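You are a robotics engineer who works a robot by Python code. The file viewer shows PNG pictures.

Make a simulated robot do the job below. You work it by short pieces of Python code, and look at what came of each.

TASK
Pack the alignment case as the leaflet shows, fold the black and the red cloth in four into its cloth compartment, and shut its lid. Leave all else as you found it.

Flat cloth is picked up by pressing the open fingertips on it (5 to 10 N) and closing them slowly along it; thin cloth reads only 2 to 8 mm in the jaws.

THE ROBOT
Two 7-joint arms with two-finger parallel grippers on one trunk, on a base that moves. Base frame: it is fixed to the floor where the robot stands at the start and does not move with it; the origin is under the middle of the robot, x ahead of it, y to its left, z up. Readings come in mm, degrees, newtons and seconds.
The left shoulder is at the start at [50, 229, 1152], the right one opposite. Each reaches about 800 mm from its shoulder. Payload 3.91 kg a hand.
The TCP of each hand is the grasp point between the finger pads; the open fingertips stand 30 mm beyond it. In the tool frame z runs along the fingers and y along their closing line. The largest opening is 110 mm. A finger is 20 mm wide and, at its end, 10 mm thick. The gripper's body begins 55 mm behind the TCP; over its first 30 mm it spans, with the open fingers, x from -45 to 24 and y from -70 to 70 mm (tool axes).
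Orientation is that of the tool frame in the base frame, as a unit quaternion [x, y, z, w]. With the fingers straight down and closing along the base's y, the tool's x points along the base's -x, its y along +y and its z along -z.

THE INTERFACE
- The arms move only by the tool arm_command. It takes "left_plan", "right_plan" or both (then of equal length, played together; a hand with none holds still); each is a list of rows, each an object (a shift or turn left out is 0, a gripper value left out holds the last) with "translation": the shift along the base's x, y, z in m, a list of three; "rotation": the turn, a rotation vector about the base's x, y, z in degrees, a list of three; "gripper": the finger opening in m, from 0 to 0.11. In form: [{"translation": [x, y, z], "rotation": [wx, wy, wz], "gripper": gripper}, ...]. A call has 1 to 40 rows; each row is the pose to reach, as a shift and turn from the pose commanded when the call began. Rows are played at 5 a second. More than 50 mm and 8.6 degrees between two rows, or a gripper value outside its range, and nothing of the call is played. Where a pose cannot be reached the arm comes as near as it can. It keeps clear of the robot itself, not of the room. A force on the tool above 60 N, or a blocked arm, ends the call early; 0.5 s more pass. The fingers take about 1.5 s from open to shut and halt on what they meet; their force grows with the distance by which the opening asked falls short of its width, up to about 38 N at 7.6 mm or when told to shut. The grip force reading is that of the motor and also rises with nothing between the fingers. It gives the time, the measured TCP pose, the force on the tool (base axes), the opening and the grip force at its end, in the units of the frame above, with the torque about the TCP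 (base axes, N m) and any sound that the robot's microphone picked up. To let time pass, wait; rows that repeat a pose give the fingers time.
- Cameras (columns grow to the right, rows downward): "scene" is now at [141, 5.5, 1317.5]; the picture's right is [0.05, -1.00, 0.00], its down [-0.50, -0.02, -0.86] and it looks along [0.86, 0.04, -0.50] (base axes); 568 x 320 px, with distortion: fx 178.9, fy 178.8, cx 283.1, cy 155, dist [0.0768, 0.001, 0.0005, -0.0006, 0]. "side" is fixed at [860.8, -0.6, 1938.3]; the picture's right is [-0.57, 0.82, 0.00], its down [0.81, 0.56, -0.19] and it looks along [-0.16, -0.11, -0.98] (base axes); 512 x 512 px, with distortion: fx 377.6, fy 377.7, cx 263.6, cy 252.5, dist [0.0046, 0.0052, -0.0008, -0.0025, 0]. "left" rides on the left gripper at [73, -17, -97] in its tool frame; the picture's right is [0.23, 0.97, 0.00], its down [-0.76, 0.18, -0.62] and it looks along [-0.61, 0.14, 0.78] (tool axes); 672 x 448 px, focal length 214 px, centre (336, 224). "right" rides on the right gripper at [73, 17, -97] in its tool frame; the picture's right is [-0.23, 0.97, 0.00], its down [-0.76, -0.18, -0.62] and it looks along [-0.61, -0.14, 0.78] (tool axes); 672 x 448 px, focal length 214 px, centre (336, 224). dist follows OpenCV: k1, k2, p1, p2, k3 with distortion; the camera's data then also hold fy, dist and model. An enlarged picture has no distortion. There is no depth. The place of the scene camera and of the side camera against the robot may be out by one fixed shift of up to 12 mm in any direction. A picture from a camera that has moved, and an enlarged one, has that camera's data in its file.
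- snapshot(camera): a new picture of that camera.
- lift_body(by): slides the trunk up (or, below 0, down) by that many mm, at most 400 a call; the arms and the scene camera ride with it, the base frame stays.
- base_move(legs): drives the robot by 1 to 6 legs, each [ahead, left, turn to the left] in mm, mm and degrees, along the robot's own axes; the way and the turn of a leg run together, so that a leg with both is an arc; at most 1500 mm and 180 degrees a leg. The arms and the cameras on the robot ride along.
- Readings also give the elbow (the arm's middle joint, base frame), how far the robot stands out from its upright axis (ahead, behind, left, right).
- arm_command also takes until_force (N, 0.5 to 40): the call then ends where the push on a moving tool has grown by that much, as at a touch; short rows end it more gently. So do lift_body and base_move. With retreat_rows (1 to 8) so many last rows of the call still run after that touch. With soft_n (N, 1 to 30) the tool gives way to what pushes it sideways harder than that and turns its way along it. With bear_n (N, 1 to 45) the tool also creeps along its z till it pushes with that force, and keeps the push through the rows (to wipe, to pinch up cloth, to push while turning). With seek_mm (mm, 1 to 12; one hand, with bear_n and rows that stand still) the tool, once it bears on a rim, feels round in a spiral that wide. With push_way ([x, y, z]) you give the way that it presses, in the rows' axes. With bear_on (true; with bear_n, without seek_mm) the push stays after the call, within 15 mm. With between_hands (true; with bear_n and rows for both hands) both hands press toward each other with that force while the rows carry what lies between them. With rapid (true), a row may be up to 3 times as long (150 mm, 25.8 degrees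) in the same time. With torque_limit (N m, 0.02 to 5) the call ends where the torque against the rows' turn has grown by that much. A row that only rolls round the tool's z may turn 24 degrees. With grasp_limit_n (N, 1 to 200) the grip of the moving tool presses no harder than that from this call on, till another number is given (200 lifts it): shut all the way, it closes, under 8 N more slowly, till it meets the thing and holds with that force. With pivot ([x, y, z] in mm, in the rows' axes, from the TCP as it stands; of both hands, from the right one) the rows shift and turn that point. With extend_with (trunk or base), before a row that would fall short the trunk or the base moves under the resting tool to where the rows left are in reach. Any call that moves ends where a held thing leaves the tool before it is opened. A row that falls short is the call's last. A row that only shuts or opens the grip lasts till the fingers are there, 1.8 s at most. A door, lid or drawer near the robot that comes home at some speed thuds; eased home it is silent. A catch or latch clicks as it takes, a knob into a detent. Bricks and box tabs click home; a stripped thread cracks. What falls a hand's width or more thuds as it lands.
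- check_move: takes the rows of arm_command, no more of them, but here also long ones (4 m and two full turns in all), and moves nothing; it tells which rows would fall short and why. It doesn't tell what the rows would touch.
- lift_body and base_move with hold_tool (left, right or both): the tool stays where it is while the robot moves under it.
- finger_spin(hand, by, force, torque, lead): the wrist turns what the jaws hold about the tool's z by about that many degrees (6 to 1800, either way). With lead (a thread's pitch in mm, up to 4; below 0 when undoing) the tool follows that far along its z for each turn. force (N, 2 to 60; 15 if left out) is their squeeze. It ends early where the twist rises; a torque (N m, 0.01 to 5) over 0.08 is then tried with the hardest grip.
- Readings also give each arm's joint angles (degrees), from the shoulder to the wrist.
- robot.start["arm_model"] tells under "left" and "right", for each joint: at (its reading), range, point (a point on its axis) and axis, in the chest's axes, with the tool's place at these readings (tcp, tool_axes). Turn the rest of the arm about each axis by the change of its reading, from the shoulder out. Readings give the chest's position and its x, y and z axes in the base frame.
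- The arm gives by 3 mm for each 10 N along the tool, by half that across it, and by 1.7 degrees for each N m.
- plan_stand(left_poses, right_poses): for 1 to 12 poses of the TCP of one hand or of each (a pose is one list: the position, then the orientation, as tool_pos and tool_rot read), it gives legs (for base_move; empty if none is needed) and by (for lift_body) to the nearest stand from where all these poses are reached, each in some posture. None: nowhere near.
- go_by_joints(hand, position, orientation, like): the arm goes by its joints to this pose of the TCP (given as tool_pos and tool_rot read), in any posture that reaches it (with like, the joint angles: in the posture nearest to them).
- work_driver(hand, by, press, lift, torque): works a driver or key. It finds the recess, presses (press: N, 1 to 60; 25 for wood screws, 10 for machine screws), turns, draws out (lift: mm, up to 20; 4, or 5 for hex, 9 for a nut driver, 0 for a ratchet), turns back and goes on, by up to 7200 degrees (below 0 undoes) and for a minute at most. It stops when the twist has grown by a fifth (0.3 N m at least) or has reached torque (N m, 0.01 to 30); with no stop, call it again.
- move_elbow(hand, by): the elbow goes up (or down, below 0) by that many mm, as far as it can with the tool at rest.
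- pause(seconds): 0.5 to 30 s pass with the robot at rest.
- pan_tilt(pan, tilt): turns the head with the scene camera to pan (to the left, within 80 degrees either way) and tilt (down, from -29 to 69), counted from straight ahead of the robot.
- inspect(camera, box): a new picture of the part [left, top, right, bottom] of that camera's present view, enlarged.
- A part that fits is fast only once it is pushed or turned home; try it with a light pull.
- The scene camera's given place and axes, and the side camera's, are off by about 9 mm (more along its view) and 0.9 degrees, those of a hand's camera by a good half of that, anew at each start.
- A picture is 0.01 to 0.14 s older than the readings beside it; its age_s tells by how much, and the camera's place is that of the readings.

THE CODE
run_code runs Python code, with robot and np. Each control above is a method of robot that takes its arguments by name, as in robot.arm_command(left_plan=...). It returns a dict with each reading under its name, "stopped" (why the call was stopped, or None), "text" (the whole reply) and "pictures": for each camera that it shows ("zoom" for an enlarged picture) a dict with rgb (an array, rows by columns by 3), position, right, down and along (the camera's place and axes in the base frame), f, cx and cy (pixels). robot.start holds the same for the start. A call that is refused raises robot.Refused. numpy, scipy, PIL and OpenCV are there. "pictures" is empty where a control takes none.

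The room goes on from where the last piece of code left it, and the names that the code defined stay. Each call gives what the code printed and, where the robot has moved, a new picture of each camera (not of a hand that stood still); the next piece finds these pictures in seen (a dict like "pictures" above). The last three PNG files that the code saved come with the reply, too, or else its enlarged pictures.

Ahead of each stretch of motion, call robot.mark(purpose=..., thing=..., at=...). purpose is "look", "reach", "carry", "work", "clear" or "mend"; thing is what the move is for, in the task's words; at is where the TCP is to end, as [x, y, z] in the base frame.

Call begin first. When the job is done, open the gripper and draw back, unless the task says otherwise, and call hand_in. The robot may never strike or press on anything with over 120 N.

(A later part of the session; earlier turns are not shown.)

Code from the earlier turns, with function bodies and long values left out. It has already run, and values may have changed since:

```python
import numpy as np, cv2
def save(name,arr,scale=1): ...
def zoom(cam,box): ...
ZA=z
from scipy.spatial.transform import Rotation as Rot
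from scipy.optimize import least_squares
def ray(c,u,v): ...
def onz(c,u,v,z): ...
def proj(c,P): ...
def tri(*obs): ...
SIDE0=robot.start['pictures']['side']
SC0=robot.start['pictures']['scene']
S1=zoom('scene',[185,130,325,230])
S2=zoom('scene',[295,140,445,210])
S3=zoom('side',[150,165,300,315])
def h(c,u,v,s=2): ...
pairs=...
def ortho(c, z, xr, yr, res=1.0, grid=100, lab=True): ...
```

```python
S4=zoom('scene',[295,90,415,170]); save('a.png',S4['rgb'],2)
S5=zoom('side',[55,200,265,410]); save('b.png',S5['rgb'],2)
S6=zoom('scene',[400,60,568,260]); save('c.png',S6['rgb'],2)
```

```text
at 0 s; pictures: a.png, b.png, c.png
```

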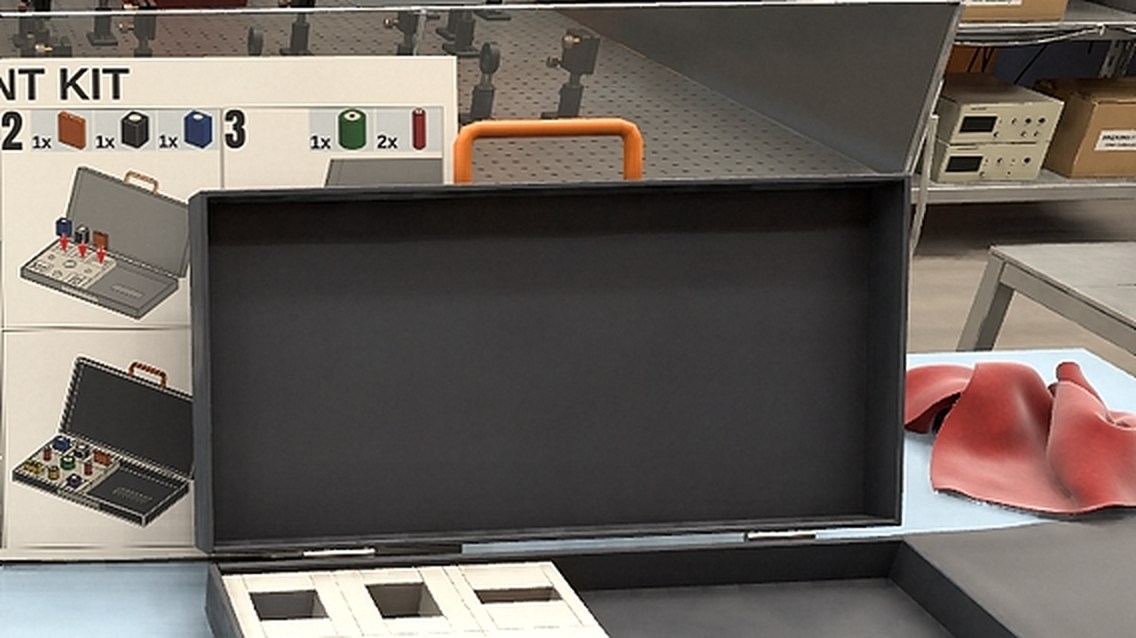

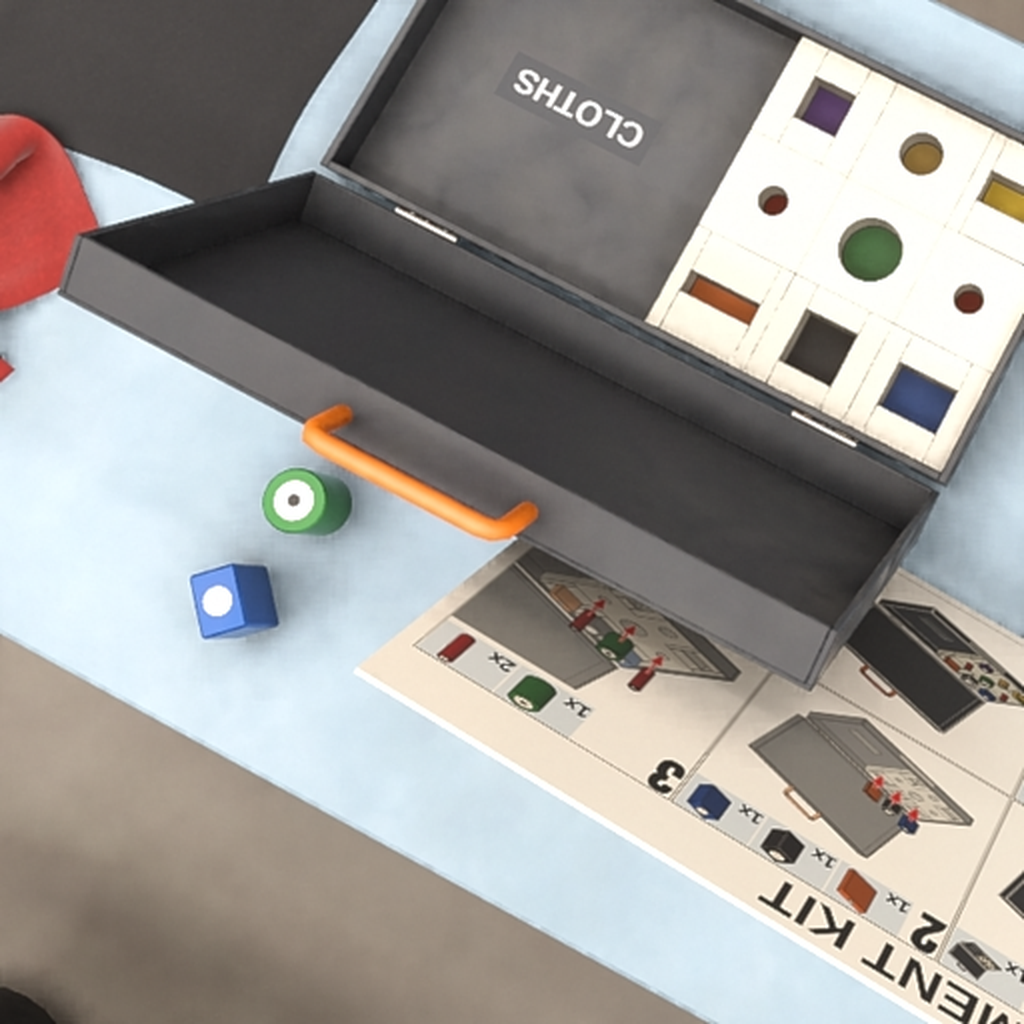

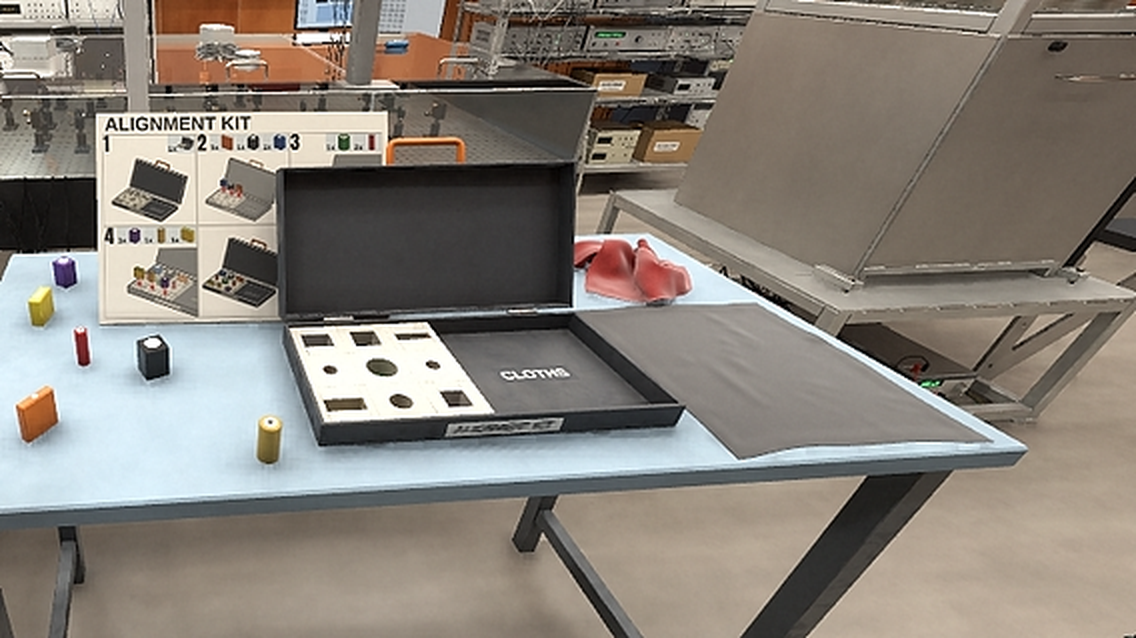

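```python
pairs={
'lid_TL_rim':[h(S4,203,192),h(S5,832,629)],
'lid_TL_out':[h(S4,188,195),h(S5,811,689)],
'lid_TR_rim':[h(S4,910,175),h(S5,79,235)],
'lid_BL_rim':[h(S4,211,553),h(S5,938,492)],
'lid_BR_rim':[h(S4,901,524),h(S5,315,172)],
'handle_L':[h(S4,470,131),h(S5,497,529)],
'handle_R':[h(S4,628,129),h(S5,313,434)],
'leaf_TR':[h(S4,456,57),h(S5,354,672)],
'hingeL':[h(S4,338,552),h(S5,825,428)],
'hingeR':[h(S4,780,537),h(S5,427,224)],
}
T={}
for k,o in pairs.items(): T[k]=tri(*o)[0]; print(k,*tri(*o))
print('lid TR out',onz(*h(S5,58,291),1085))
print('blue',onz(*h(S5,217,600),907),'green',onz(*h(S5,293.5,500),907))
print('bench foot',onz(*h(S6,1030,422),0), [onz(*h(S6,612,193),z) for z in (500,600,700)],[onz(*h(S6,830,310),z) for z in (500,600,700)],[onz(*h(S6,1136,285),z) for z in (400,500,600,700)])
print('table legs', onz(*h(S6,524,550),0), onz(SC0,435,309,0), onz(SC0,383,231,0), onz(SC0,245,240,0))
for p in ([1104,-358,910],[1038,-360,910]):
    print(robot.plan_stand(right_poses=[p+[0,1,0,0]]))
```

```text
lid_TL_rim [ 915.   -63.5 1076.8] [1.2, 1.2]
lid_TL_out [ 943.1  -57.  1066.1] [0.5, 0.5]
lid_TR_rim [ 971.5 -467.8 1075.4] [0.9, 0.9]
lid_BL_rim [831.  -73.3 897.1] [0.1, 0.1]
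lid_BR_rim [ 887.4 -477.6  894.5] [0.8, 0.8]
handle_L [ 964.  -213.5 1098.7] [0.5, 0.5]
handle_R [ 978.6 -307.6 1097.5] [1.1, 1.1]
leaf_TR [1045.  -220.2 1121.8] [0.1, 0.1]
hingeL [ 838.3 -145.9  895.5] [1.0, 1.0]
hingeR [ 874.7 -405.3  891.3] [1.6, 1.6]
lid TR out [ 996.2 -454.1 1085. ]
blue [1106.4 -364.3  907. ] green [1039.8 -364.3  907. ]
bench foot [ 1775.5 -2627.9     0. ] [array([ 2512.6, -1519.7,   500. ]), array([ 2222.5, -1333.1,   600. ]), array([ 1932.4, -1146.6,   700. ])] [array([ 1600.1, -1604.7,   500. ]), array([ 1421.7, -1407.8,   600. ]), array([ 1243.2, -1210.8,   700. ])] [array([ 1991.7, -2923.1,   400. ]), array([ 1790. , -2603.9,   500. ]), array([ 1588.3, -2284.7,   600. ]), array([ 1386.6, -1965.5,   700. ])]
table legs [1195.1 -771.8    0. ] [ 706.8 -833.     0. ] [1193.1 -773.7    0. ] [1044.   353.6    0. ]
{'stopped': None, 'text': 'legs: [[375.0, -300.0, 0.0], [0.0, 0.0, 60.0]]\nby: 0.0', 'legs': [[375.0, -300.0, 0.0], [0.0, 0.0, 60.0]], 'by': 0.0, 'pictures': {}}
{'stopped': None, 'text': 'legs: [[375.0, -150.0, 0.0], [0.0, 0.0, 30.0]]\nby: 0.0', 'legs': [[375.0, -150.0, 0.0], [0.0, 0.0, 30.0]], 'by': 0.0, 'pictures': {}}
at 0 s; pictures: scene, side
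```

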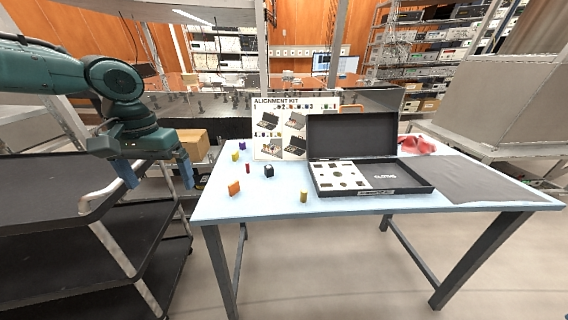

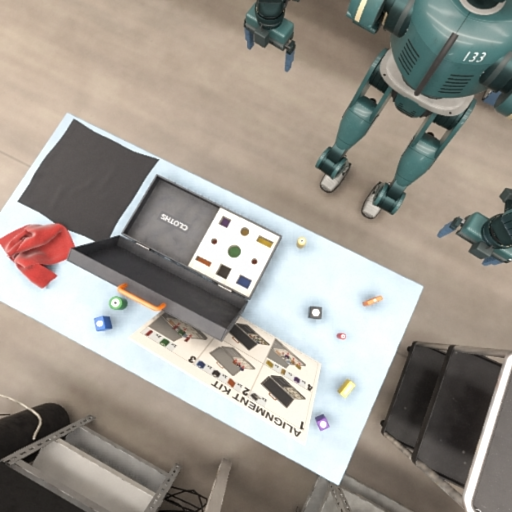

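```python
ims=[]
for b in ([320,150,360,172],[355,148,395,170],[392,130,422,156],[410,130,440,158]):
    z=zoom('scene',b); ims.append(z['rgb'])
im=np.vstack([np.hstack(ims[:2]),np.hstack(ims[2:])]).astype(float)
save('a.png',255*(im/255)**0.7,1.3)
z=zoom('side',[0,225,75,300]); save('b.png',255*(z['rgb']/255)**0.7,2)
z=zoom('side',[340,0,512,230]); save('c.png',z['rgb'],2)
```

```text
at 0 s; pictures: a.png, b.png, c.png
```

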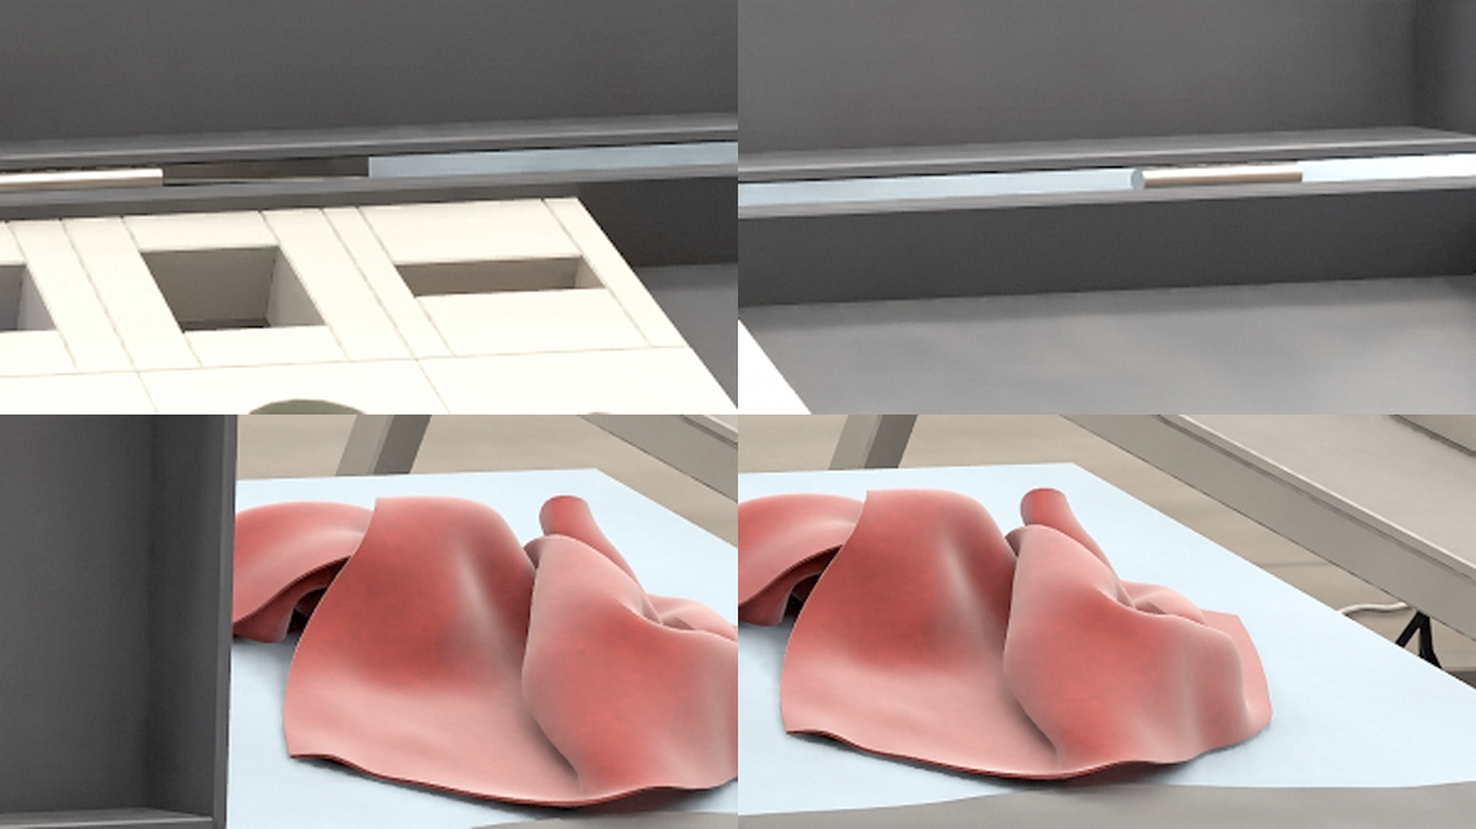

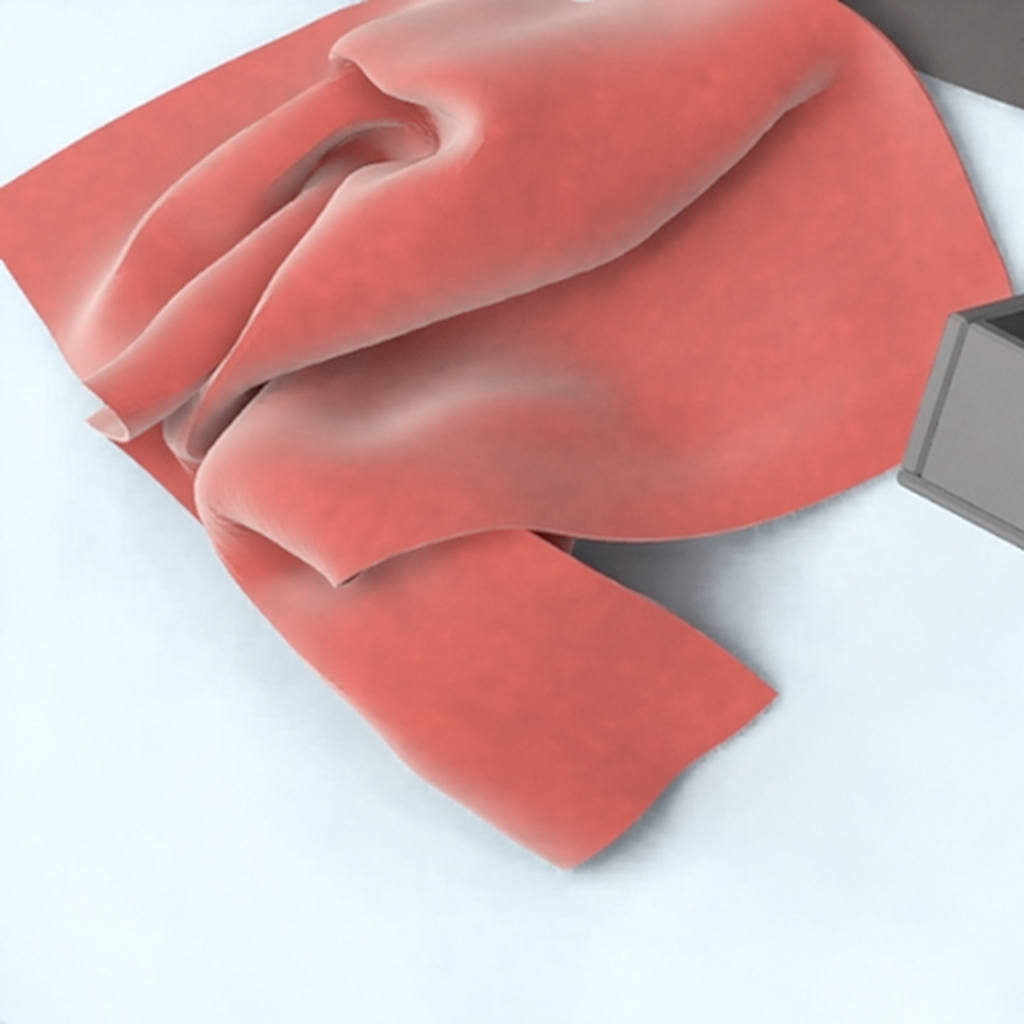

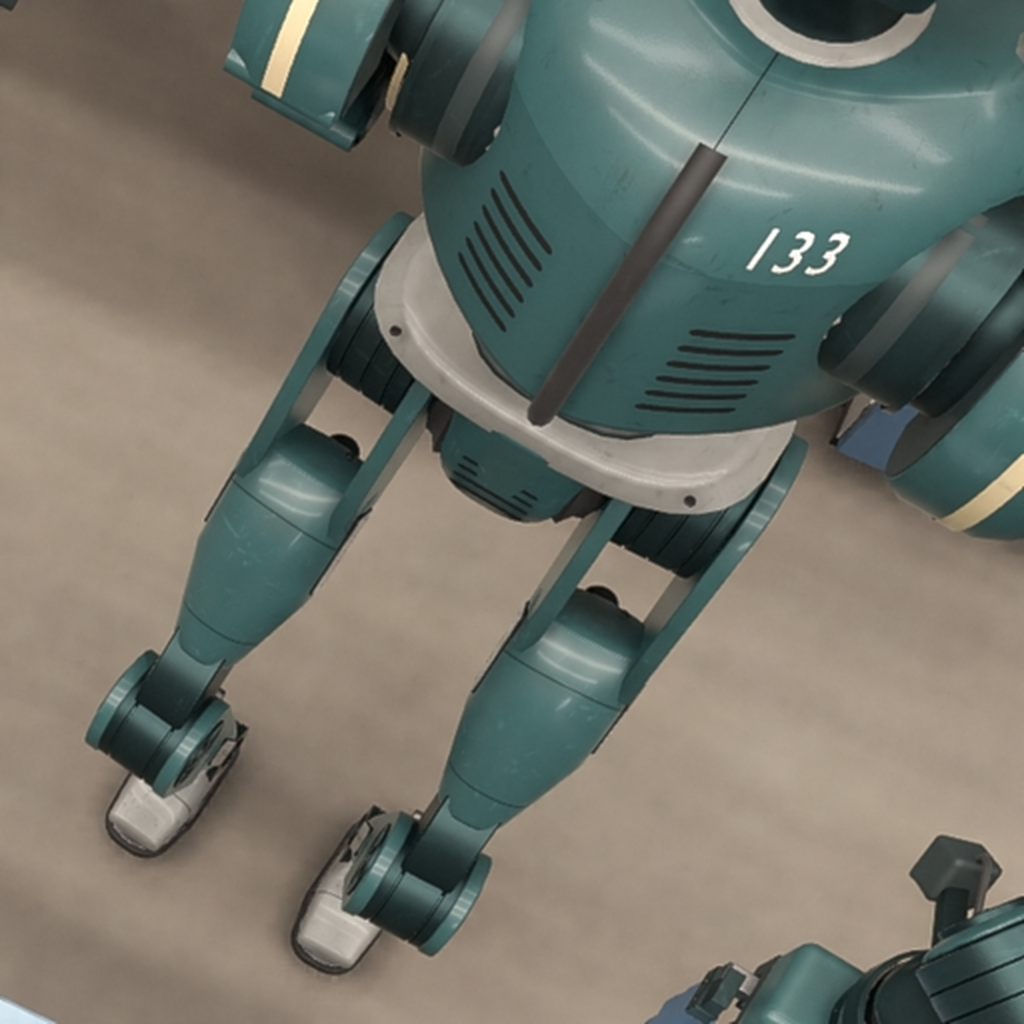

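```python
def zoom_at(cam,P,half=42,base=None):
    c=base if base is not None else robot.snapshot(camera=cam)['pictures'][cam]
    u,v=proj(c,P); H,W=c['rgb'].shape[:2]
    hw=half; hh=half*H/W
    l=np.clip(u-hw,0,W-2*hw); t=np.clip(v-hh,0,H-2*hh)
    return zoom(cam,[round(l),round(t),round(l+2*hw),round(t+2*hh)])
PARTS={'orange':(634,208,910),'black':(750,95,906),'red1':(764,188,912),'brass':(609,-43,909),'yellow':(866,272,905),'purple':(977,267,907),'blue':(1106,-364,907),'green':(1040,-364,907)}
ZP={};tiles=[]
for k,p in PARTS.items():
    ZP[k]=zoom_at('side',p,42,SIDE0)
    tiles.append(ortho(ZP[k],p[2],(p[0]-45,p[0]+45),(p[1]-45,p[1]+45),0.25,10))
save('a.png',np.vstack([np.hstack(tiles[:4]),np.hstack(tiles[4:])]))
ZF=zoom_at('side',(739,-185,888),48,SIDE0)
save('b.png',ortho(ZF,888,(620,860),(-305,-65),0.2,20))
```

```text
at 0 s; pictures: a.png, b.png
```

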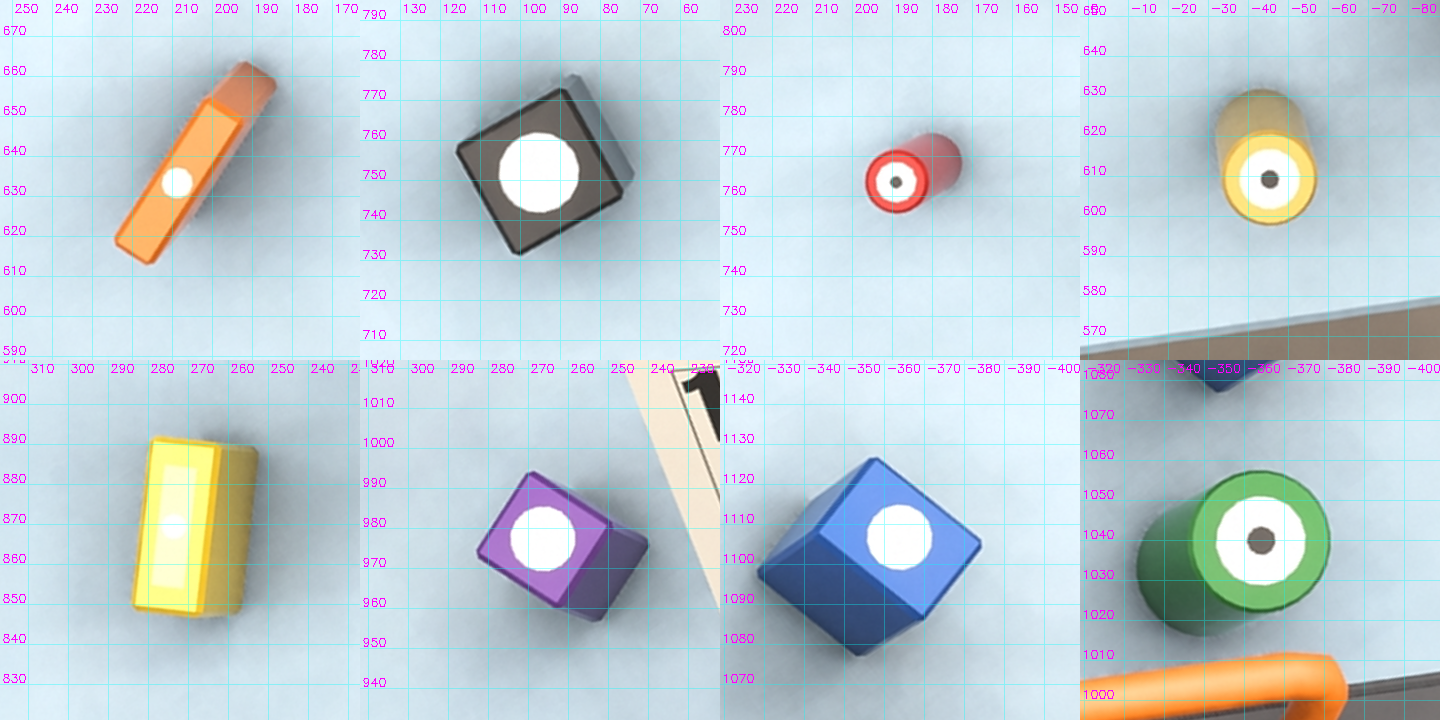

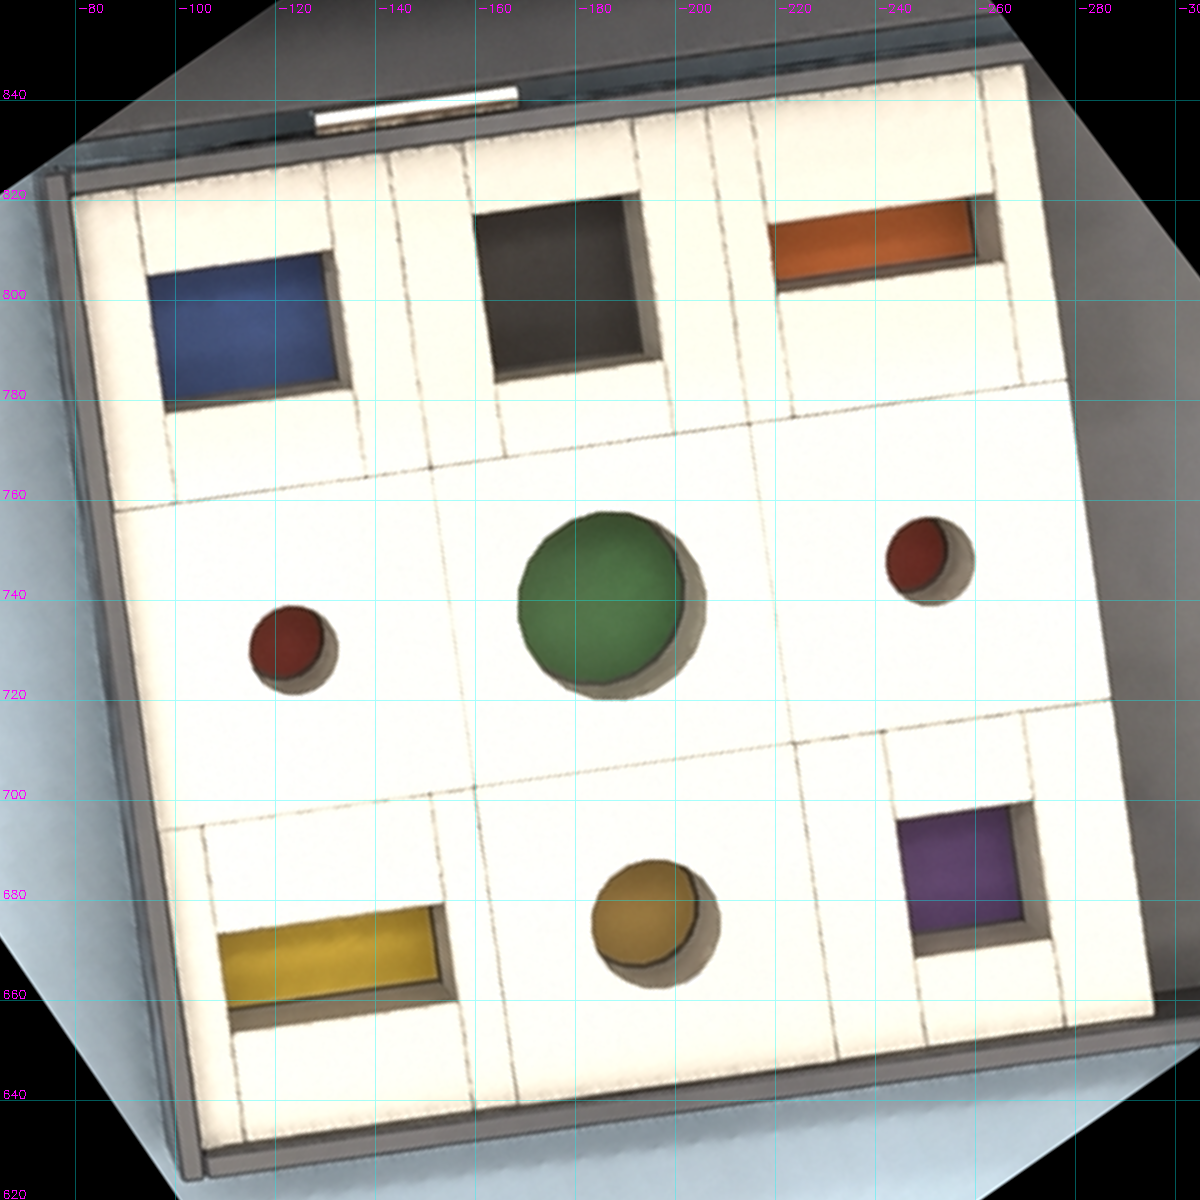

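```python
AM=robot.start['arm_model']
R0=np.diag([-1.,1,-1])
def Rz(a): return Rot.from_euler('z',a,degrees=True).as_matrix()
def Rv(v): return Rot.from_rotvec(np.array(v,float),degrees=True).as_matrix()
def Rt(psi): return Rz(psi)@R0
TH=7.84
U=np.array([np.cos(np.radians(TH)),np.sin(np.radians(TH)),0]); V=np.array([-U[1],U[0],0]); Z=np.array([0,0,1.])
def W(u,v,z=0): return u*U+v*V+z*Z
def UV(p): p=np.array(p,float); return np.array([p[:2]@U[:2],p[:2]@V[:2]]+([p[2]] if len(p)>2 else []))
def rod(a,t):
    K=np.array([[0,-a[2],a[1]],[a[2],0,-a[0]],[-a[1],a[0],0]]); return np.eye(3)+np.sin(t)*K+(1-np.cos(t))*K@K
AMn={h:dict(at=np.array(m['at']),pt=np.array(m['point']),ax=np.array(m['axis'])/np.linalg.norm(m['axis'],axis=1)[:,None],tcp=np.array(m['tcp']),R=np.array(m['tool_axes']).T,rng=np.array(m['range'])) for h,m in AM.items()}
def fk(h,q):
    m=AMn[h]; R=np.eye(3); t=np.zeros(3); pts=[]
    for i in range(7):
        pts.append(R@m['pt'][i]+t)
        Ri=rod(m['ax'][i],np.radians(q[i]-m['at'][i])); t=R@(m['pt'][i]-Ri@m['pt'][i])+t; R=R@Ri
    return R@m['tcp']+t,R@m['R'],np.array(pts)
def ik(h,p,R,base,q0=None,w=0.02):
    # base=(x,y,heading,chest z)
    m=AMn[h]; Rb=Rz(base[2]); tb=np.array([base[0],base[1],base[3]])
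    pl=Rb.T@(np.array(p,float)-tb); Rl=Rb.T@R
    q0=m['at'] if q0 is None else np.array(q0,float)
    def f(q):
        a,b,_=fk(h,q); return np.r_[a-pl,3*np.degrees(Rot.from_matrix(b@Rl.T).as_rotvec()),w*(q-q0)]
    s=least_squares(f,np.clip(q0,m['rng'][:,0]+3.1,m['rng'][:,1]-3.1),bounds=(m['rng'][:,0]+3,m['rng'][:,1]-3))
    pts=fk(h,s.x)[2]@Rb.T+tb
    return s.x,np.linalg.norm(s.fun[:6]),pts
b=W(390,-310); base=(b[0],b[1],TH+25,1252)
print(base)
for hnd,n,p,psi in [('left','orange',(634,208,922),-32.7),('left','orange_in',(811,-242,926),-82),('left','black',(752,95,918),28),('left','black_in',(802,-178,922),8),('left','red',(764,188,924),8),('left','redR',(748,-250,928),8),('left','brass',(609,-43,922),8),('left','purple',(977,267,920),-32),('left','yellow',(869,273,918),-6),
  ('right','blue',(1106,-364,920),49.8),('right','blue_hi',(1106,-364,1170),49.8),('right','green',(1040,-364,920),90),('right','blue_in',(794,-115,922),97.8),('right','green_in',(739,-187,922),90)]:
    q,e,pts=ik(hnd,p,Rt(psi),base); print(hnd,n,round(e,1),q,'elbow',UV(pts[3]),'wrist',UV(pts[5]))
```

```text
(np.float64(428.6408478134317), np.float64(-253.90357143171985), 32.84, 1252)
left orange 3.0 [-63.  144.   21.9 106.1 104.5 -36.2 -16.3] elbow [ 477.8  178.  1351.3] wrist [ 653.3  120.6 1114. ]
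left orange_in 281.0 [-63.  144.   51.4 134.3  84.5 -22.9 -18.9] elbow [ 482.   172.7 1358.9] wrist [ 607.5  -54.9 1207.7]
left black 91.3 [-63.  144.   34.9 113.6  95.7 -32.   60.7] elbow [ 480.2  175.6 1354.3] wrist [ 666.8   52.  1153.5]
left black_in 239.3 [-63.  144.   48.4 131.6  85.  -24.5  67.2] elbow [ 481.8  173.2 1358. ] wrist [ 617.   -42.  1197.3]
left red 77.3 [-63.  144.   31.3 102.  106.3 -33.2  23.9] elbow [ 479.6  176.2 1353.4] wrist [ 693.2  109.8 1152.5]
left redR 257.5 [-63.  144.   50.6 139.1  81.7 -24.2  76.2] elbow [ 481.9  172.8 1358.6] wrist [ 584.   -64.1 1204.2]
left brass 82.7 [-63.  144.   34.7 139.6  72.2 -34.6  75.4] elbow [ 480.1  175.6 1354.2] wrist [ 561.3  -32.8 1153.2]
left purple 226.2 [-63.  144.   35.3  89.1 111.8 -23.5 -26.6] elbow [ 480.2  175.5 1354.4] wrist [ 732.2  154.2 1191.7]
left yellow 148.6 [-63.  144.   30.8  90.3 114.3 -27.5  -3.4] elbow [ 479.5  176.3 1353.2] wrist [ 718.5  162.4 1171.3]
right blue 34.3 [  94.    57.8 -124.2   77.8  -90.1   58.5 -169. ] elbow [ 802.  -650.2 1253.1] wrist [1010.7 -489.8 1107.8]
right blue_hi 43.5 [ 105.9   63.3  -93.6   80.6  -90.1   99.4 -169. ] elbow [ 782.6 -675.3 1293.9] wrist [1012.2 -491.4 1356.2]
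right green 71.9 [ 106.4   60.  -144.   103.8 -115.7   50.2 -169. ] elbow [ 790.8 -665.7 1283. ] wrist [ 904.6 -466.9 1088.4]
right blue_in 0.0 [  60.1   30.3  -81.8  108.3 -116.6   90.9 -169. ] elbow [ 810.5 -520.3 1116.1] wrist [ 771.  -222.2 1112. ]
right green_in 0.0 [  47.2   38.3  -76.1  127.2 -124.8   97.9 -154.9] elbow [ 779.7 -576.2 1082.1] wrist [ 706.7 -286.1 1112. ]
at 0 s; pictures: none, as the robot has not moved
```

```python
QL=np.array([50,45,60,95,90,-80,30.]); QR=np.array([80,50,-90,90,-90,80,-30.])
for hd in (25,15):
  b=W(400,-310); base=(b[0],b[1],TH+hd,1252); print(base)
  for hnd,n,p,psi in [('left','orange',(634,208,922),-32.7),('left','orange_in',(811,-242,926),-82),('left','black',(752,95,918),28),('left','black_in',(802,-178,922),8),('left','red',(764,188,924),8),('left','redR',(748,-250,928),-30),('left','brass',(609,-43,922),-30),('left','purple',(977,267,920),-32),('left','yellow',(869,273,918),-6),('left','yellow_in',(666,-132,920),-82),
    ('right','blue',(1106,-364,920),-130),('right','blue_hi',(1106,-364,1170),-172),('right','green',(1040,-364,920),-172),('right','blue_in',(794,-115,922),-82),('right','green_in',(739,-187,922),-90)]:
    q,e,pts=ik(hnd,p,Rt(psi),base,QL if hnd=='left' else QR); print(hnd,n,round(e,1),q,'elbow',UV(pts[3]),'wrist',UV(pts[5]))
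```

```text
(np.float64(438.5473763303967), np.float64(-252.53949931391998), 32.84, 1252)
left orange 0.0 [  25.2   43.8  -30.2  107.4   51.2 -104.2  -30.7] elbow [ 364.3  154.6 1050.5] wrist [ 656.5  119.6 1112. ]
left orange_in 0.0 [ 54.6 -20.  -81.4  71.5  51.6 -97.4 -28.5] elbow [ 613.   -95.5 1089.7] wrist [ 770.4 -350.3 1116. ]
left black 0.0 [  34.6   16.6  -39.    95.4   35.5 -111.5   37.5] elbow [ 482.4   65.6 1013.2] wrist [ 758.    -8.4 1108. ]
left black_in 0.0 [  39.9  -13.9  -64.    81.3   31.6 -109.1   47.2] elbow [ 565.7  -81.3 1029.9] wrist [ 770.3 -285.7 1112. ]
left red 0.0 [  41.1   21.4  -35.2   82.9   39.1 -106.8    5.8] elbow [ 491.    98.1 1042.2] wrist [ 782.5   82.1 1114. ]
left redR 0.0 [  41.8  -16.2  -77.7   87.8   39.8 -108.6   27.1] elbow [ 572.6  -93.2 1037.1] wrist [ 707.  -349.7 1118. ]
left brass 0.0 [  30.1   28.6  -65.2  131.1   42.7 -112.    18. ] elbow [ 426.8  101.3 1013.2] wrist [ 597.5 -125.6 1112. ]
left purple 64.3 [ 73.4  -5.5 -21.3   7.5  18.7 -65.6 -56.4] elbow [ 636.4   12.  1181.8] wrist [ 915.   102.3 1114. ]
left yellow 2.0 [ 72.6  -0.7 -18.5   8.2  17.7 -79.9 -35.5] elbow [ 625.9   37.  1177.2] wrist [ 895.5  150.8 1108.3]
left yellow_in 0.0 [  41.4   10.4  -78.1  116.6   45.7 -109.4  -21.9] elbow [ 520.6   39.5 1023.3] wrist [ 641.8 -221.6 1110. ]
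right blue 0.0 [ 73.8  59.8 -92.1  69.6 -92.1  72.1  -6.9] elbow [ 801.7 -660.  1203. ] wrist [1046.  -511.5 1110. ]
right blue_hi 0.0 [100.   61.6 -84.6  72.5 -89.7 105.   36. ] elbow [ 800.3 -666.5 1282.6] wrist [1046.  -511.5 1360. ]
right green 0.0 [ 72.2  68.4 -92.6  89.6 -96.7  70.9  47.4] elbow [ 775.2 -697.6 1210.5] wrist [ 980.6 -502.5 1110. ]
right blue_in 0.0 [  71.1   30.2  -95.1  109.8 -110.5   82.1   16.6] elbow [ 838.5 -511.2 1160.2] wrist [ 770.9 -222.3 1112. ]
right green_in 0.0 [  64.    38.7  -94.6  128.4 -118.9   86.7   34.3] elbow [ 824.  -561.5 1138.9] wrist [ 706.6 -286.1 1112. ]
(np.float64(438.5473763303967), np.float64(-252.53949931391998), 22.84, 1252)
left orange 0.0 [  7.5  56.1 -15.8 115.5  56.7 -98.5 -25.5] elbow [ 364.   180.5 1078.4] wrist [ 656.5  119.6 1112. ]
left orange_in 0.0 [  49.2  -10.6  -73.1   81.2   45.1 -103.5  -24.9] elbow [ 632.6  -89.2 1059.6] wrist [ 770.5 -350.4 1116. ]
left black 0.0 [  26.9   27.5  -31.4  105.4   39.3 -112.    43. ] elbow [ 491.3   89.9 1010. ] wrist [ 758.    -8.4 1108. ]
left black_in 0.0 [  37.9   -4.6  -59.6   90.7   32.5 -112.    53. ] elbow [ 589.9  -65.4 1015.3] wrist [ 770.3 -285.7 1112. ]
left red 0.0 [  31.6   33.5  -26.7   93.9   43.4 -107.7   10.7] elbow [ 494.7  121.7 1036.8] wrist [ 782.5   82.1 1114. ]
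left redR 0.0 [  40.    -8.3  -72.8   95.3   38.6 -111.4   32.4] elbow [ 598.6  -85.8 1022.9] wrist [ 707.  -349.7 1118. ]
left brass 0.0 [  21.4   36.2  -58.1  138.    40.4 -112.    22.7] elbow [ 446.5  115.  1013.7] wrist [ 597.5 -125.6 1112. ]
left purple 36.6 [ 73.4   4.7 -18.9   7.6  19.5 -71.8 -57.1] elbow [ 675.8   20.7 1181.6] wrist [ 953.4  114.1 1113.6]
left yellow 0.0 [ 54.6  19.9 -26.   46.7  32.5 -95.5 -25. ] elbow [ 605.7   83.  1096.1] wrist [ 898.1  151.9 1108. ]
left yellow_in 0.0 [  36.7   18.1  -73.3  123.4   43.7 -111.4  -16.5] elbow [ 546.7   47.  1014.2] wrist [ 641.8 -221.6 1110. ]
right blue 0.0 [ 75.6  41.4 -91.6  56.3 -92.9  74.7 -11.8] elbow [ 786.5 -640.4 1190.2] wrist [1046.  -511.5 1110. ]
right blue_hi 0.0 [100.5  43.3 -87.7  59.6 -88.1 102.1  31.5] elbow [ 786.1 -648.6 1296.6] wrist [1046.  -511.5 1360. ]
right green 0.0 [ 73.7  51.6 -91.2  79.6 -97.7  74.5  44. ] elbow [ 760.2 -689.3 1193. ] wrist [ 980.6 -502.5 1110. ]
right blue_in 0.0 [  72.6   17.8  -96.3  100.7 -108.6   82.     9.9] elbow [ 804.3 -517.2 1159.9] wrist [ 770.9 -222.3 1112. ]
right green_in 0.0 [  66.7   27.7  -95.7  120.8 -116.2   86.7   27.7] elbow [ 791.2 -573.4 1137.9] wrist [ 706.6 -286.1 1112. ]
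at 0 s; pictures: none, as the robot has not moved
```

```python
BODY0=zoom('side',[370,30,500,160])
ST=dict(robot.start)
def upd(r):
    for k,v in r.items():
        if k not in('pictures','text'): ST[k]=v
    return r
def show(r=None,hands=('left','right')):
    s=ST
    print('t',s['clock'],'stopped',s['stopped'],'base',s['robot x, y, heading'],'chest',s['chest position'])
    for h_ in hands:
        print(' ',h_,'pos',s[h_+'_tool_pos'],'uv',UV(s[h_+'_tool_pos'])[:2],'psi %.1f tilt %.1f'%psi_of(Rot.from_quat(s[h_+'_tool_rot']).as_matrix()),'F',s[h_+'_ft_force'],'M',s[h_+'_moment'],'gap',s[h_+'_finger_gap'],'gf',s[h_+'_grasp_force'],'\n     q',s[h_+'_joint angles'],'elb',UV(s[h_+'_elbow']))
def psi_of(R): return (np.degrees(np.arctan2(-R[1,0],-R[0,0])),np.degrees(np.arccos(np.clip(-R[2,2],-1,1))))
robot.mark(purpose='reach',thing='orange plate',at=[634,208,1000])
r=upd(robot.lift_body(by=110)); print(r['text'])
BODY1=zoom('side',[370,30,500,160])
save('a.png',np.hstack([BODY0['rgb'],BODY1['rgb']]),1.5)
```

```text
clock: 1.9
left_tool_pos: [444.3, 295.6, 1191.2]
left_tool_rot: [-0.002, 1.0, 0.003, -0.003]
left_ft_force: [-0.1, 0.3, -0.1]
left_moment: [-0.04, 0.0, 0.0]
left_finger_gap: 110.0
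left_grasp_force: 0.1
left_joint angles: [-34.9, 133.9, 36.3, 101.2, 123.2, -77.9, 34.0]
left_elbow: [191.0, 443.9, 1435.9]
right_tool_pos: [265.3, -386.1, 1172.3]
right_tool_rot: [-0.001, 1.0, 0.003, 0.0]
right_ft_force: [-0.3, 0.0, 0.2]
right_moment: [-0.01, -0.03, 0.0]
right_finger_gap: 110.0
right_grasp_force: 0.0
right_joint angles: [50.1, 105.9, -33.2, 131.9, -70.1, 96.2, -147.7]
right_elbow: [3.9, -530.2, 1323.0]
trunk travel left (down, up): [-482.0, 21.0]
robot x, y, heading: [-0.1, -3.3, -0.2]
stands out: [490.0, 300.0, 520.0, 600.0]
chest position: [0.1, 0.0, 1262.0]
chest axes: [[1.0, 0.0, -0.0001], [0.0, 1.0, 0.0], [0.0001, 0.0, 1.0]]
head pan, tilt: [2.8, 30.1]
at 2 s; pictures: scene, right, left, side, a.png
```

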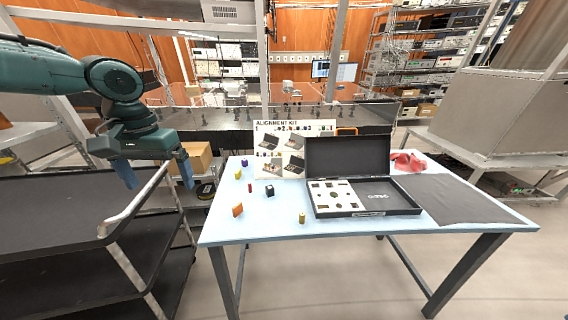

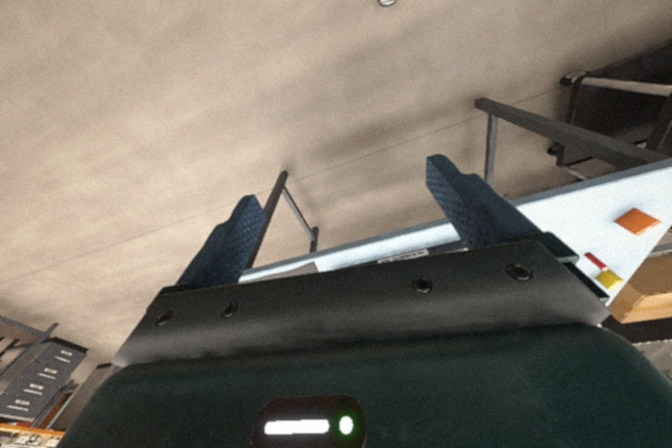

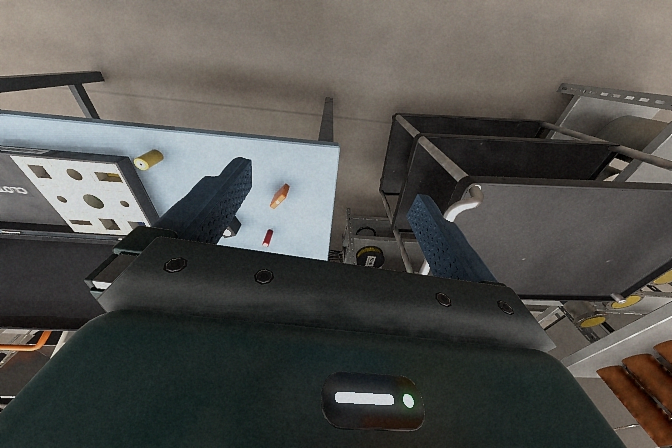

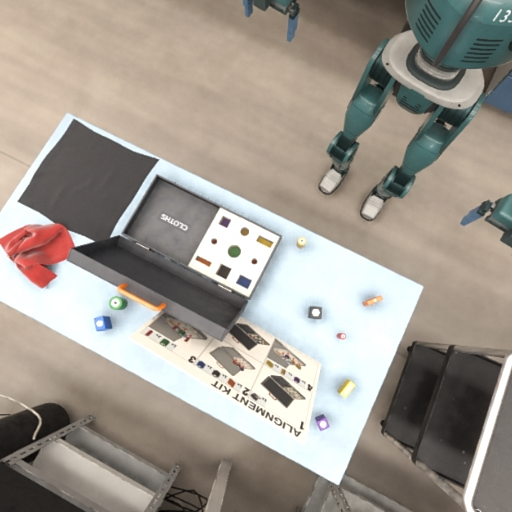

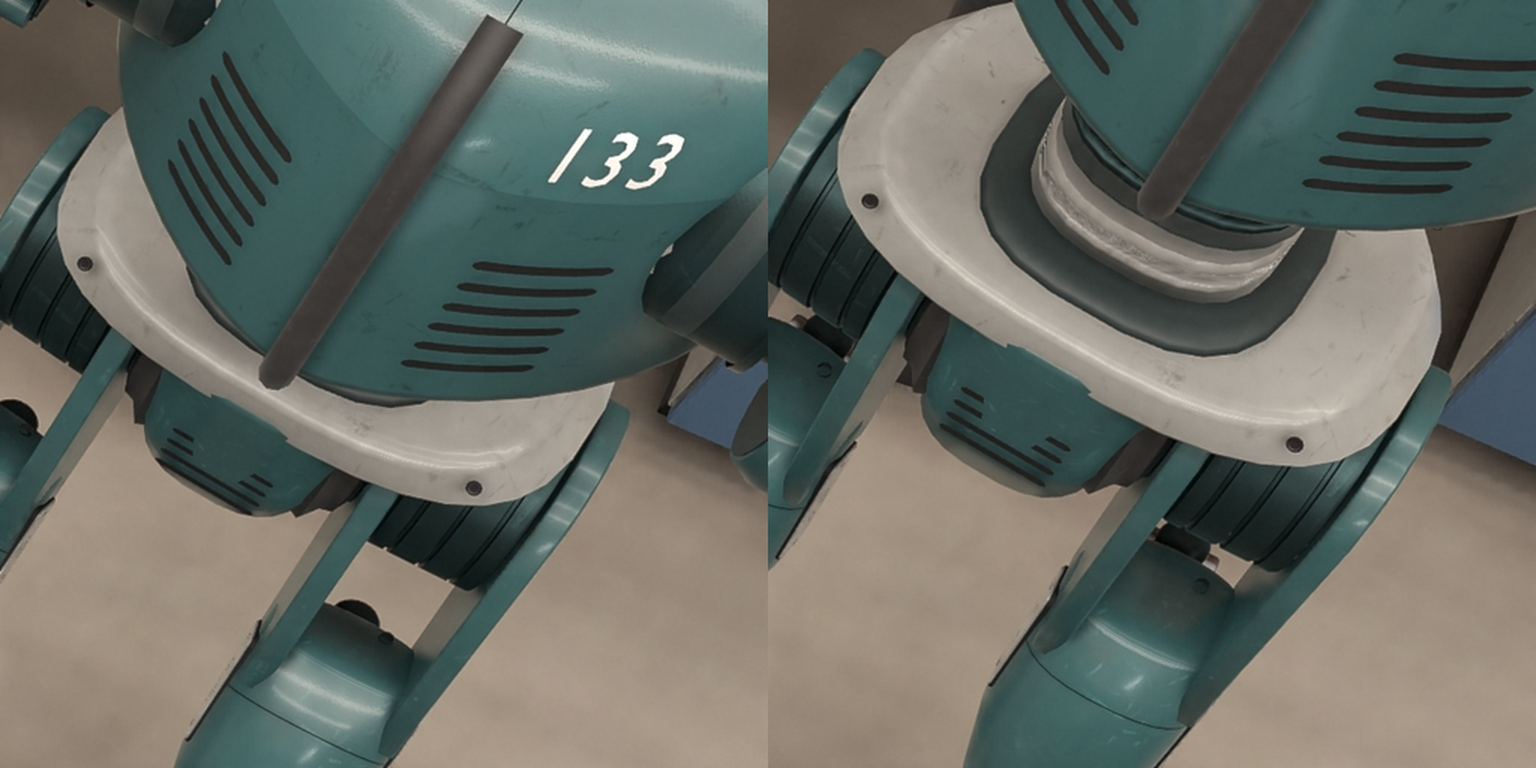

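```python
B1=dict(BODY1); B1['position']=np.array(BODY1['position'])-[0,0,110]
for n,a,b in [('screwR',(85,264),(101,201)),('screwL',(474,488),(527,444)),('stripe',(275,388),(388,217)),('ventL',(404,364),(537,184)),('ventR',(228,263),(339,72)),('pelv',(258,513),(283,484))]:
    P,e=tri(h(BODY0,*a,1.5),h(B1,*b,1.5)); print(n,P+[0,0,110],e)
print(onz(*h(BODY1,680,385,1.5),740),onz(*h(BODY1,100,52,1.5),740))
SC1=seen['scene']
```

```text
screwR [-1088.1  -305.   -382.5] [7.8, 7.8]
screwL [-1126.1   249.8  -416.5] [6.3, 6.3]
stripe [ 164.9   -8.5 1176.3] [0.2, 0.2]
ventL [ 145.1   30.5 1202.6] [0.3, 0.3]
ventR [ 149.3  -54.1 1206.1] [0.0, 0.0]
pelv [-2079.4    78.  -1954.7] [3.1, 3.1]
[-235.1  185.6  740. ] [-231.7 -215.7  740. ]
at 2 s; pictures: none, as the robot has not moved
```

```python
from scipy.spatial.transform import Slerp
def pose(h_): return np.array(ST[h_+'_tool_pos'],float),Rot.from_quat(ST[h_+'_tool_rot']).as_matrix()
def leg_to(x,y,hd):
    bx,by,bh=ST['robot x, y, heading']; d=Rz(-bh)[:2,:2]@np.array([x-bx,y-by]); t=np.radians(hd-bh)
    if abs(t)>1e-4:
        Vm=np.array([[np.sin(t),-(1-np.cos(t))],[1-np.cos(t),np.sin(t)]])/t; d=np.linalg.solve(Vm,d)
    return [float(d[0]),float(d[1]),float(hd-bh)]
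def dense(h_,wps,blend=30):
    # wps: list of (pos,R or psi or None,grip mm or None) -> densely sampled path with rounded corners
    p0,Rr=pose(h_); P=[p0];Rs=[Rr];G=[GRIP[h_]]
    for w in wps:
        w=list(w)+[None]*(3-len(w))
        P.append(P[-1] if w[0] is None else np.array(w[0],float))
        Rs.append(Rs[-1] if w[1] is None else (Rt(w[1]) if np.isscalar(w[1]) else w[1]))
        G.append(G[-1] if w[2] is None else w[2])
    P=np.array(P); rots=Rot.from_matrix(np.array(Rs))
    L=[max(np.linalg.norm(P[i+1]-P[i]),np.degrees((rots[i+1]*rots[i].inv()).magnitude())*5.5,1e-3) for i in range(len(P)-1)]
    S=np.r_[0,np.cumsum(L)]; s=np.linspace(0,S[-1],800)
    pos=np.stack([np.interp(s,S,P[:,k]) for k in range(3)],1)
    for i in range(1,len(P)-1):
        b=min(blend,L[i-1]/2,L[i]/2)
        if b<1: continue
        a=P[i]+(P[i-1]-P[i])*b/L[i-1]; c=P[i]+(P[i+1]-P[i])*b/L[i]
        m=(s>S[i]-b)&(s<S[i]+b); t=((s[m]-S[i]+b)/(2*b))[:,None]
        pos[m]=(1-t)**2*a+2*t*(1-t)*P[i]+t*t*c
    return s,pos,Slerp(S,rots),np.interp(s,S,G)
def profile(n,ease=2):
    w=np.ones(n)
    for i in range(min(ease,n//2)):
        w[i]=w[n-1-i]=(i+1)/(ease+1)
    return np.cumsum(w)/w.sum()
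def mkrows(h_,D,fr):
    s,pos,sl,g=D; p0,Rr=pose(h_); rows=[]; prev=np.zeros(3)
    for f in fr:
        si=min(f*s[-1],s[-1]); p=np.array([np.interp(si,s,pos[:,k]) for k in range(3)])
        rv=Rot.from_matrix(sl(si).as_matrix()@Rr.T).as_rotvec(degrees=True)
        n_=np.linalg.norm(rv)
        if n_>1e-6:
            alt=rv*(n_-360)/n_
            if np.linalg.norm(alt-prev)<np.linalg.norm(rv-prev): rv=alt
        prev=rv
        rows.append({'translation':[float(x) for x in (p-p0)/1000],'rotation':[float(x) for x in rv],'gripper':float(np.clip(np.interp(si,s,g),0,110))/1000})
    return rows
GRIP={'left':110.,'right':110.}
def plan(left=None,right=None,step=42,blend=30,ease=2,hold=0,n=None):
    D={k:dense(k,w,blend) for k,w in (('left',left),('right',right)) if w is not None}
    L=max(d[0][-1] for d in D.values())
    if n is None:
        n=1
        while np.diff(np.r_[0,profile(n,ease)]).max()*L>step: n+=1
    fr=np.r_[profile(n,ease),np.ones(hold)]
    return {k+'_plan':mkrows(k,d,fr) for k,d in D.items()}
def run(pl,**kw):
    r=upd(robot.arm_command(**pl,**kw))
    for k,rows in pl.items():
        if 'gripper' in rows[-1]: GRIP[k[:-5]]=rows[-1]['gripper']*1000
    if r['stopped']: print('STOPPED:',r['stopped'])
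    extra=[l for l in r['text'].split('\n') if l.split(':')[0] not in robot.start]
    if extra: print(extra)
    return r
def move(left=None,right=None,step=42,blend=30,ease=2,hold=0,n=None,**kw):
    return run(plan(left,right,step,blend,ease,hold,n),**kw)
def chk(left=None,right=None,step=42,blend=30):
    pl=plan(left,right,step,blend); print(len(list(pl.values())[0]),'rows:',robot.check_move(**pl)['text'])
b=W(378,-310); leg=leg_to(b[0],b[1],TH+18); print(leg)
robot.mark(purpose='reach',thing='orange plate',at=[634,208,1040])
r=upd(robot.base_move(legs=[leg])); show()
```

```text
[353.5271103849193, -341.37813084773694, 26.04]
t 5.5 stopped None base [414.5, -248.0, 25.2] chest [412.2, -247.1, 1262.2]
  left pos [684.8, 211.3, 1192.0] uv [707.2 115.9] psi 25.8 tilt 0.6 F [-0.1, 0.3, -0.2] M [-0.04, 0.0, 0.0] gap 110.0 gf 0.2 
     q [-34.8, 133.9, 36.3, 101.2, 123.3, -78.0, 34.0] elb [ 421.5  180.2 1436.2]
  right pos [818.4, -480.7, 1173.3] uv [ 745.2 -587.8] psi 25.7 tilt 0.4 F [-0.4, -0.3, 0.0] M [0.03, -0.04, 0.0] gap 110.0 gf 0.0 
     q [50.2, 105.8, -33.0, 131.8, -70.0, 96.3, -147.8] elb [ 540.2 -805.3 1322. ]
at 6 s; pictures: scene, right, left, side
```

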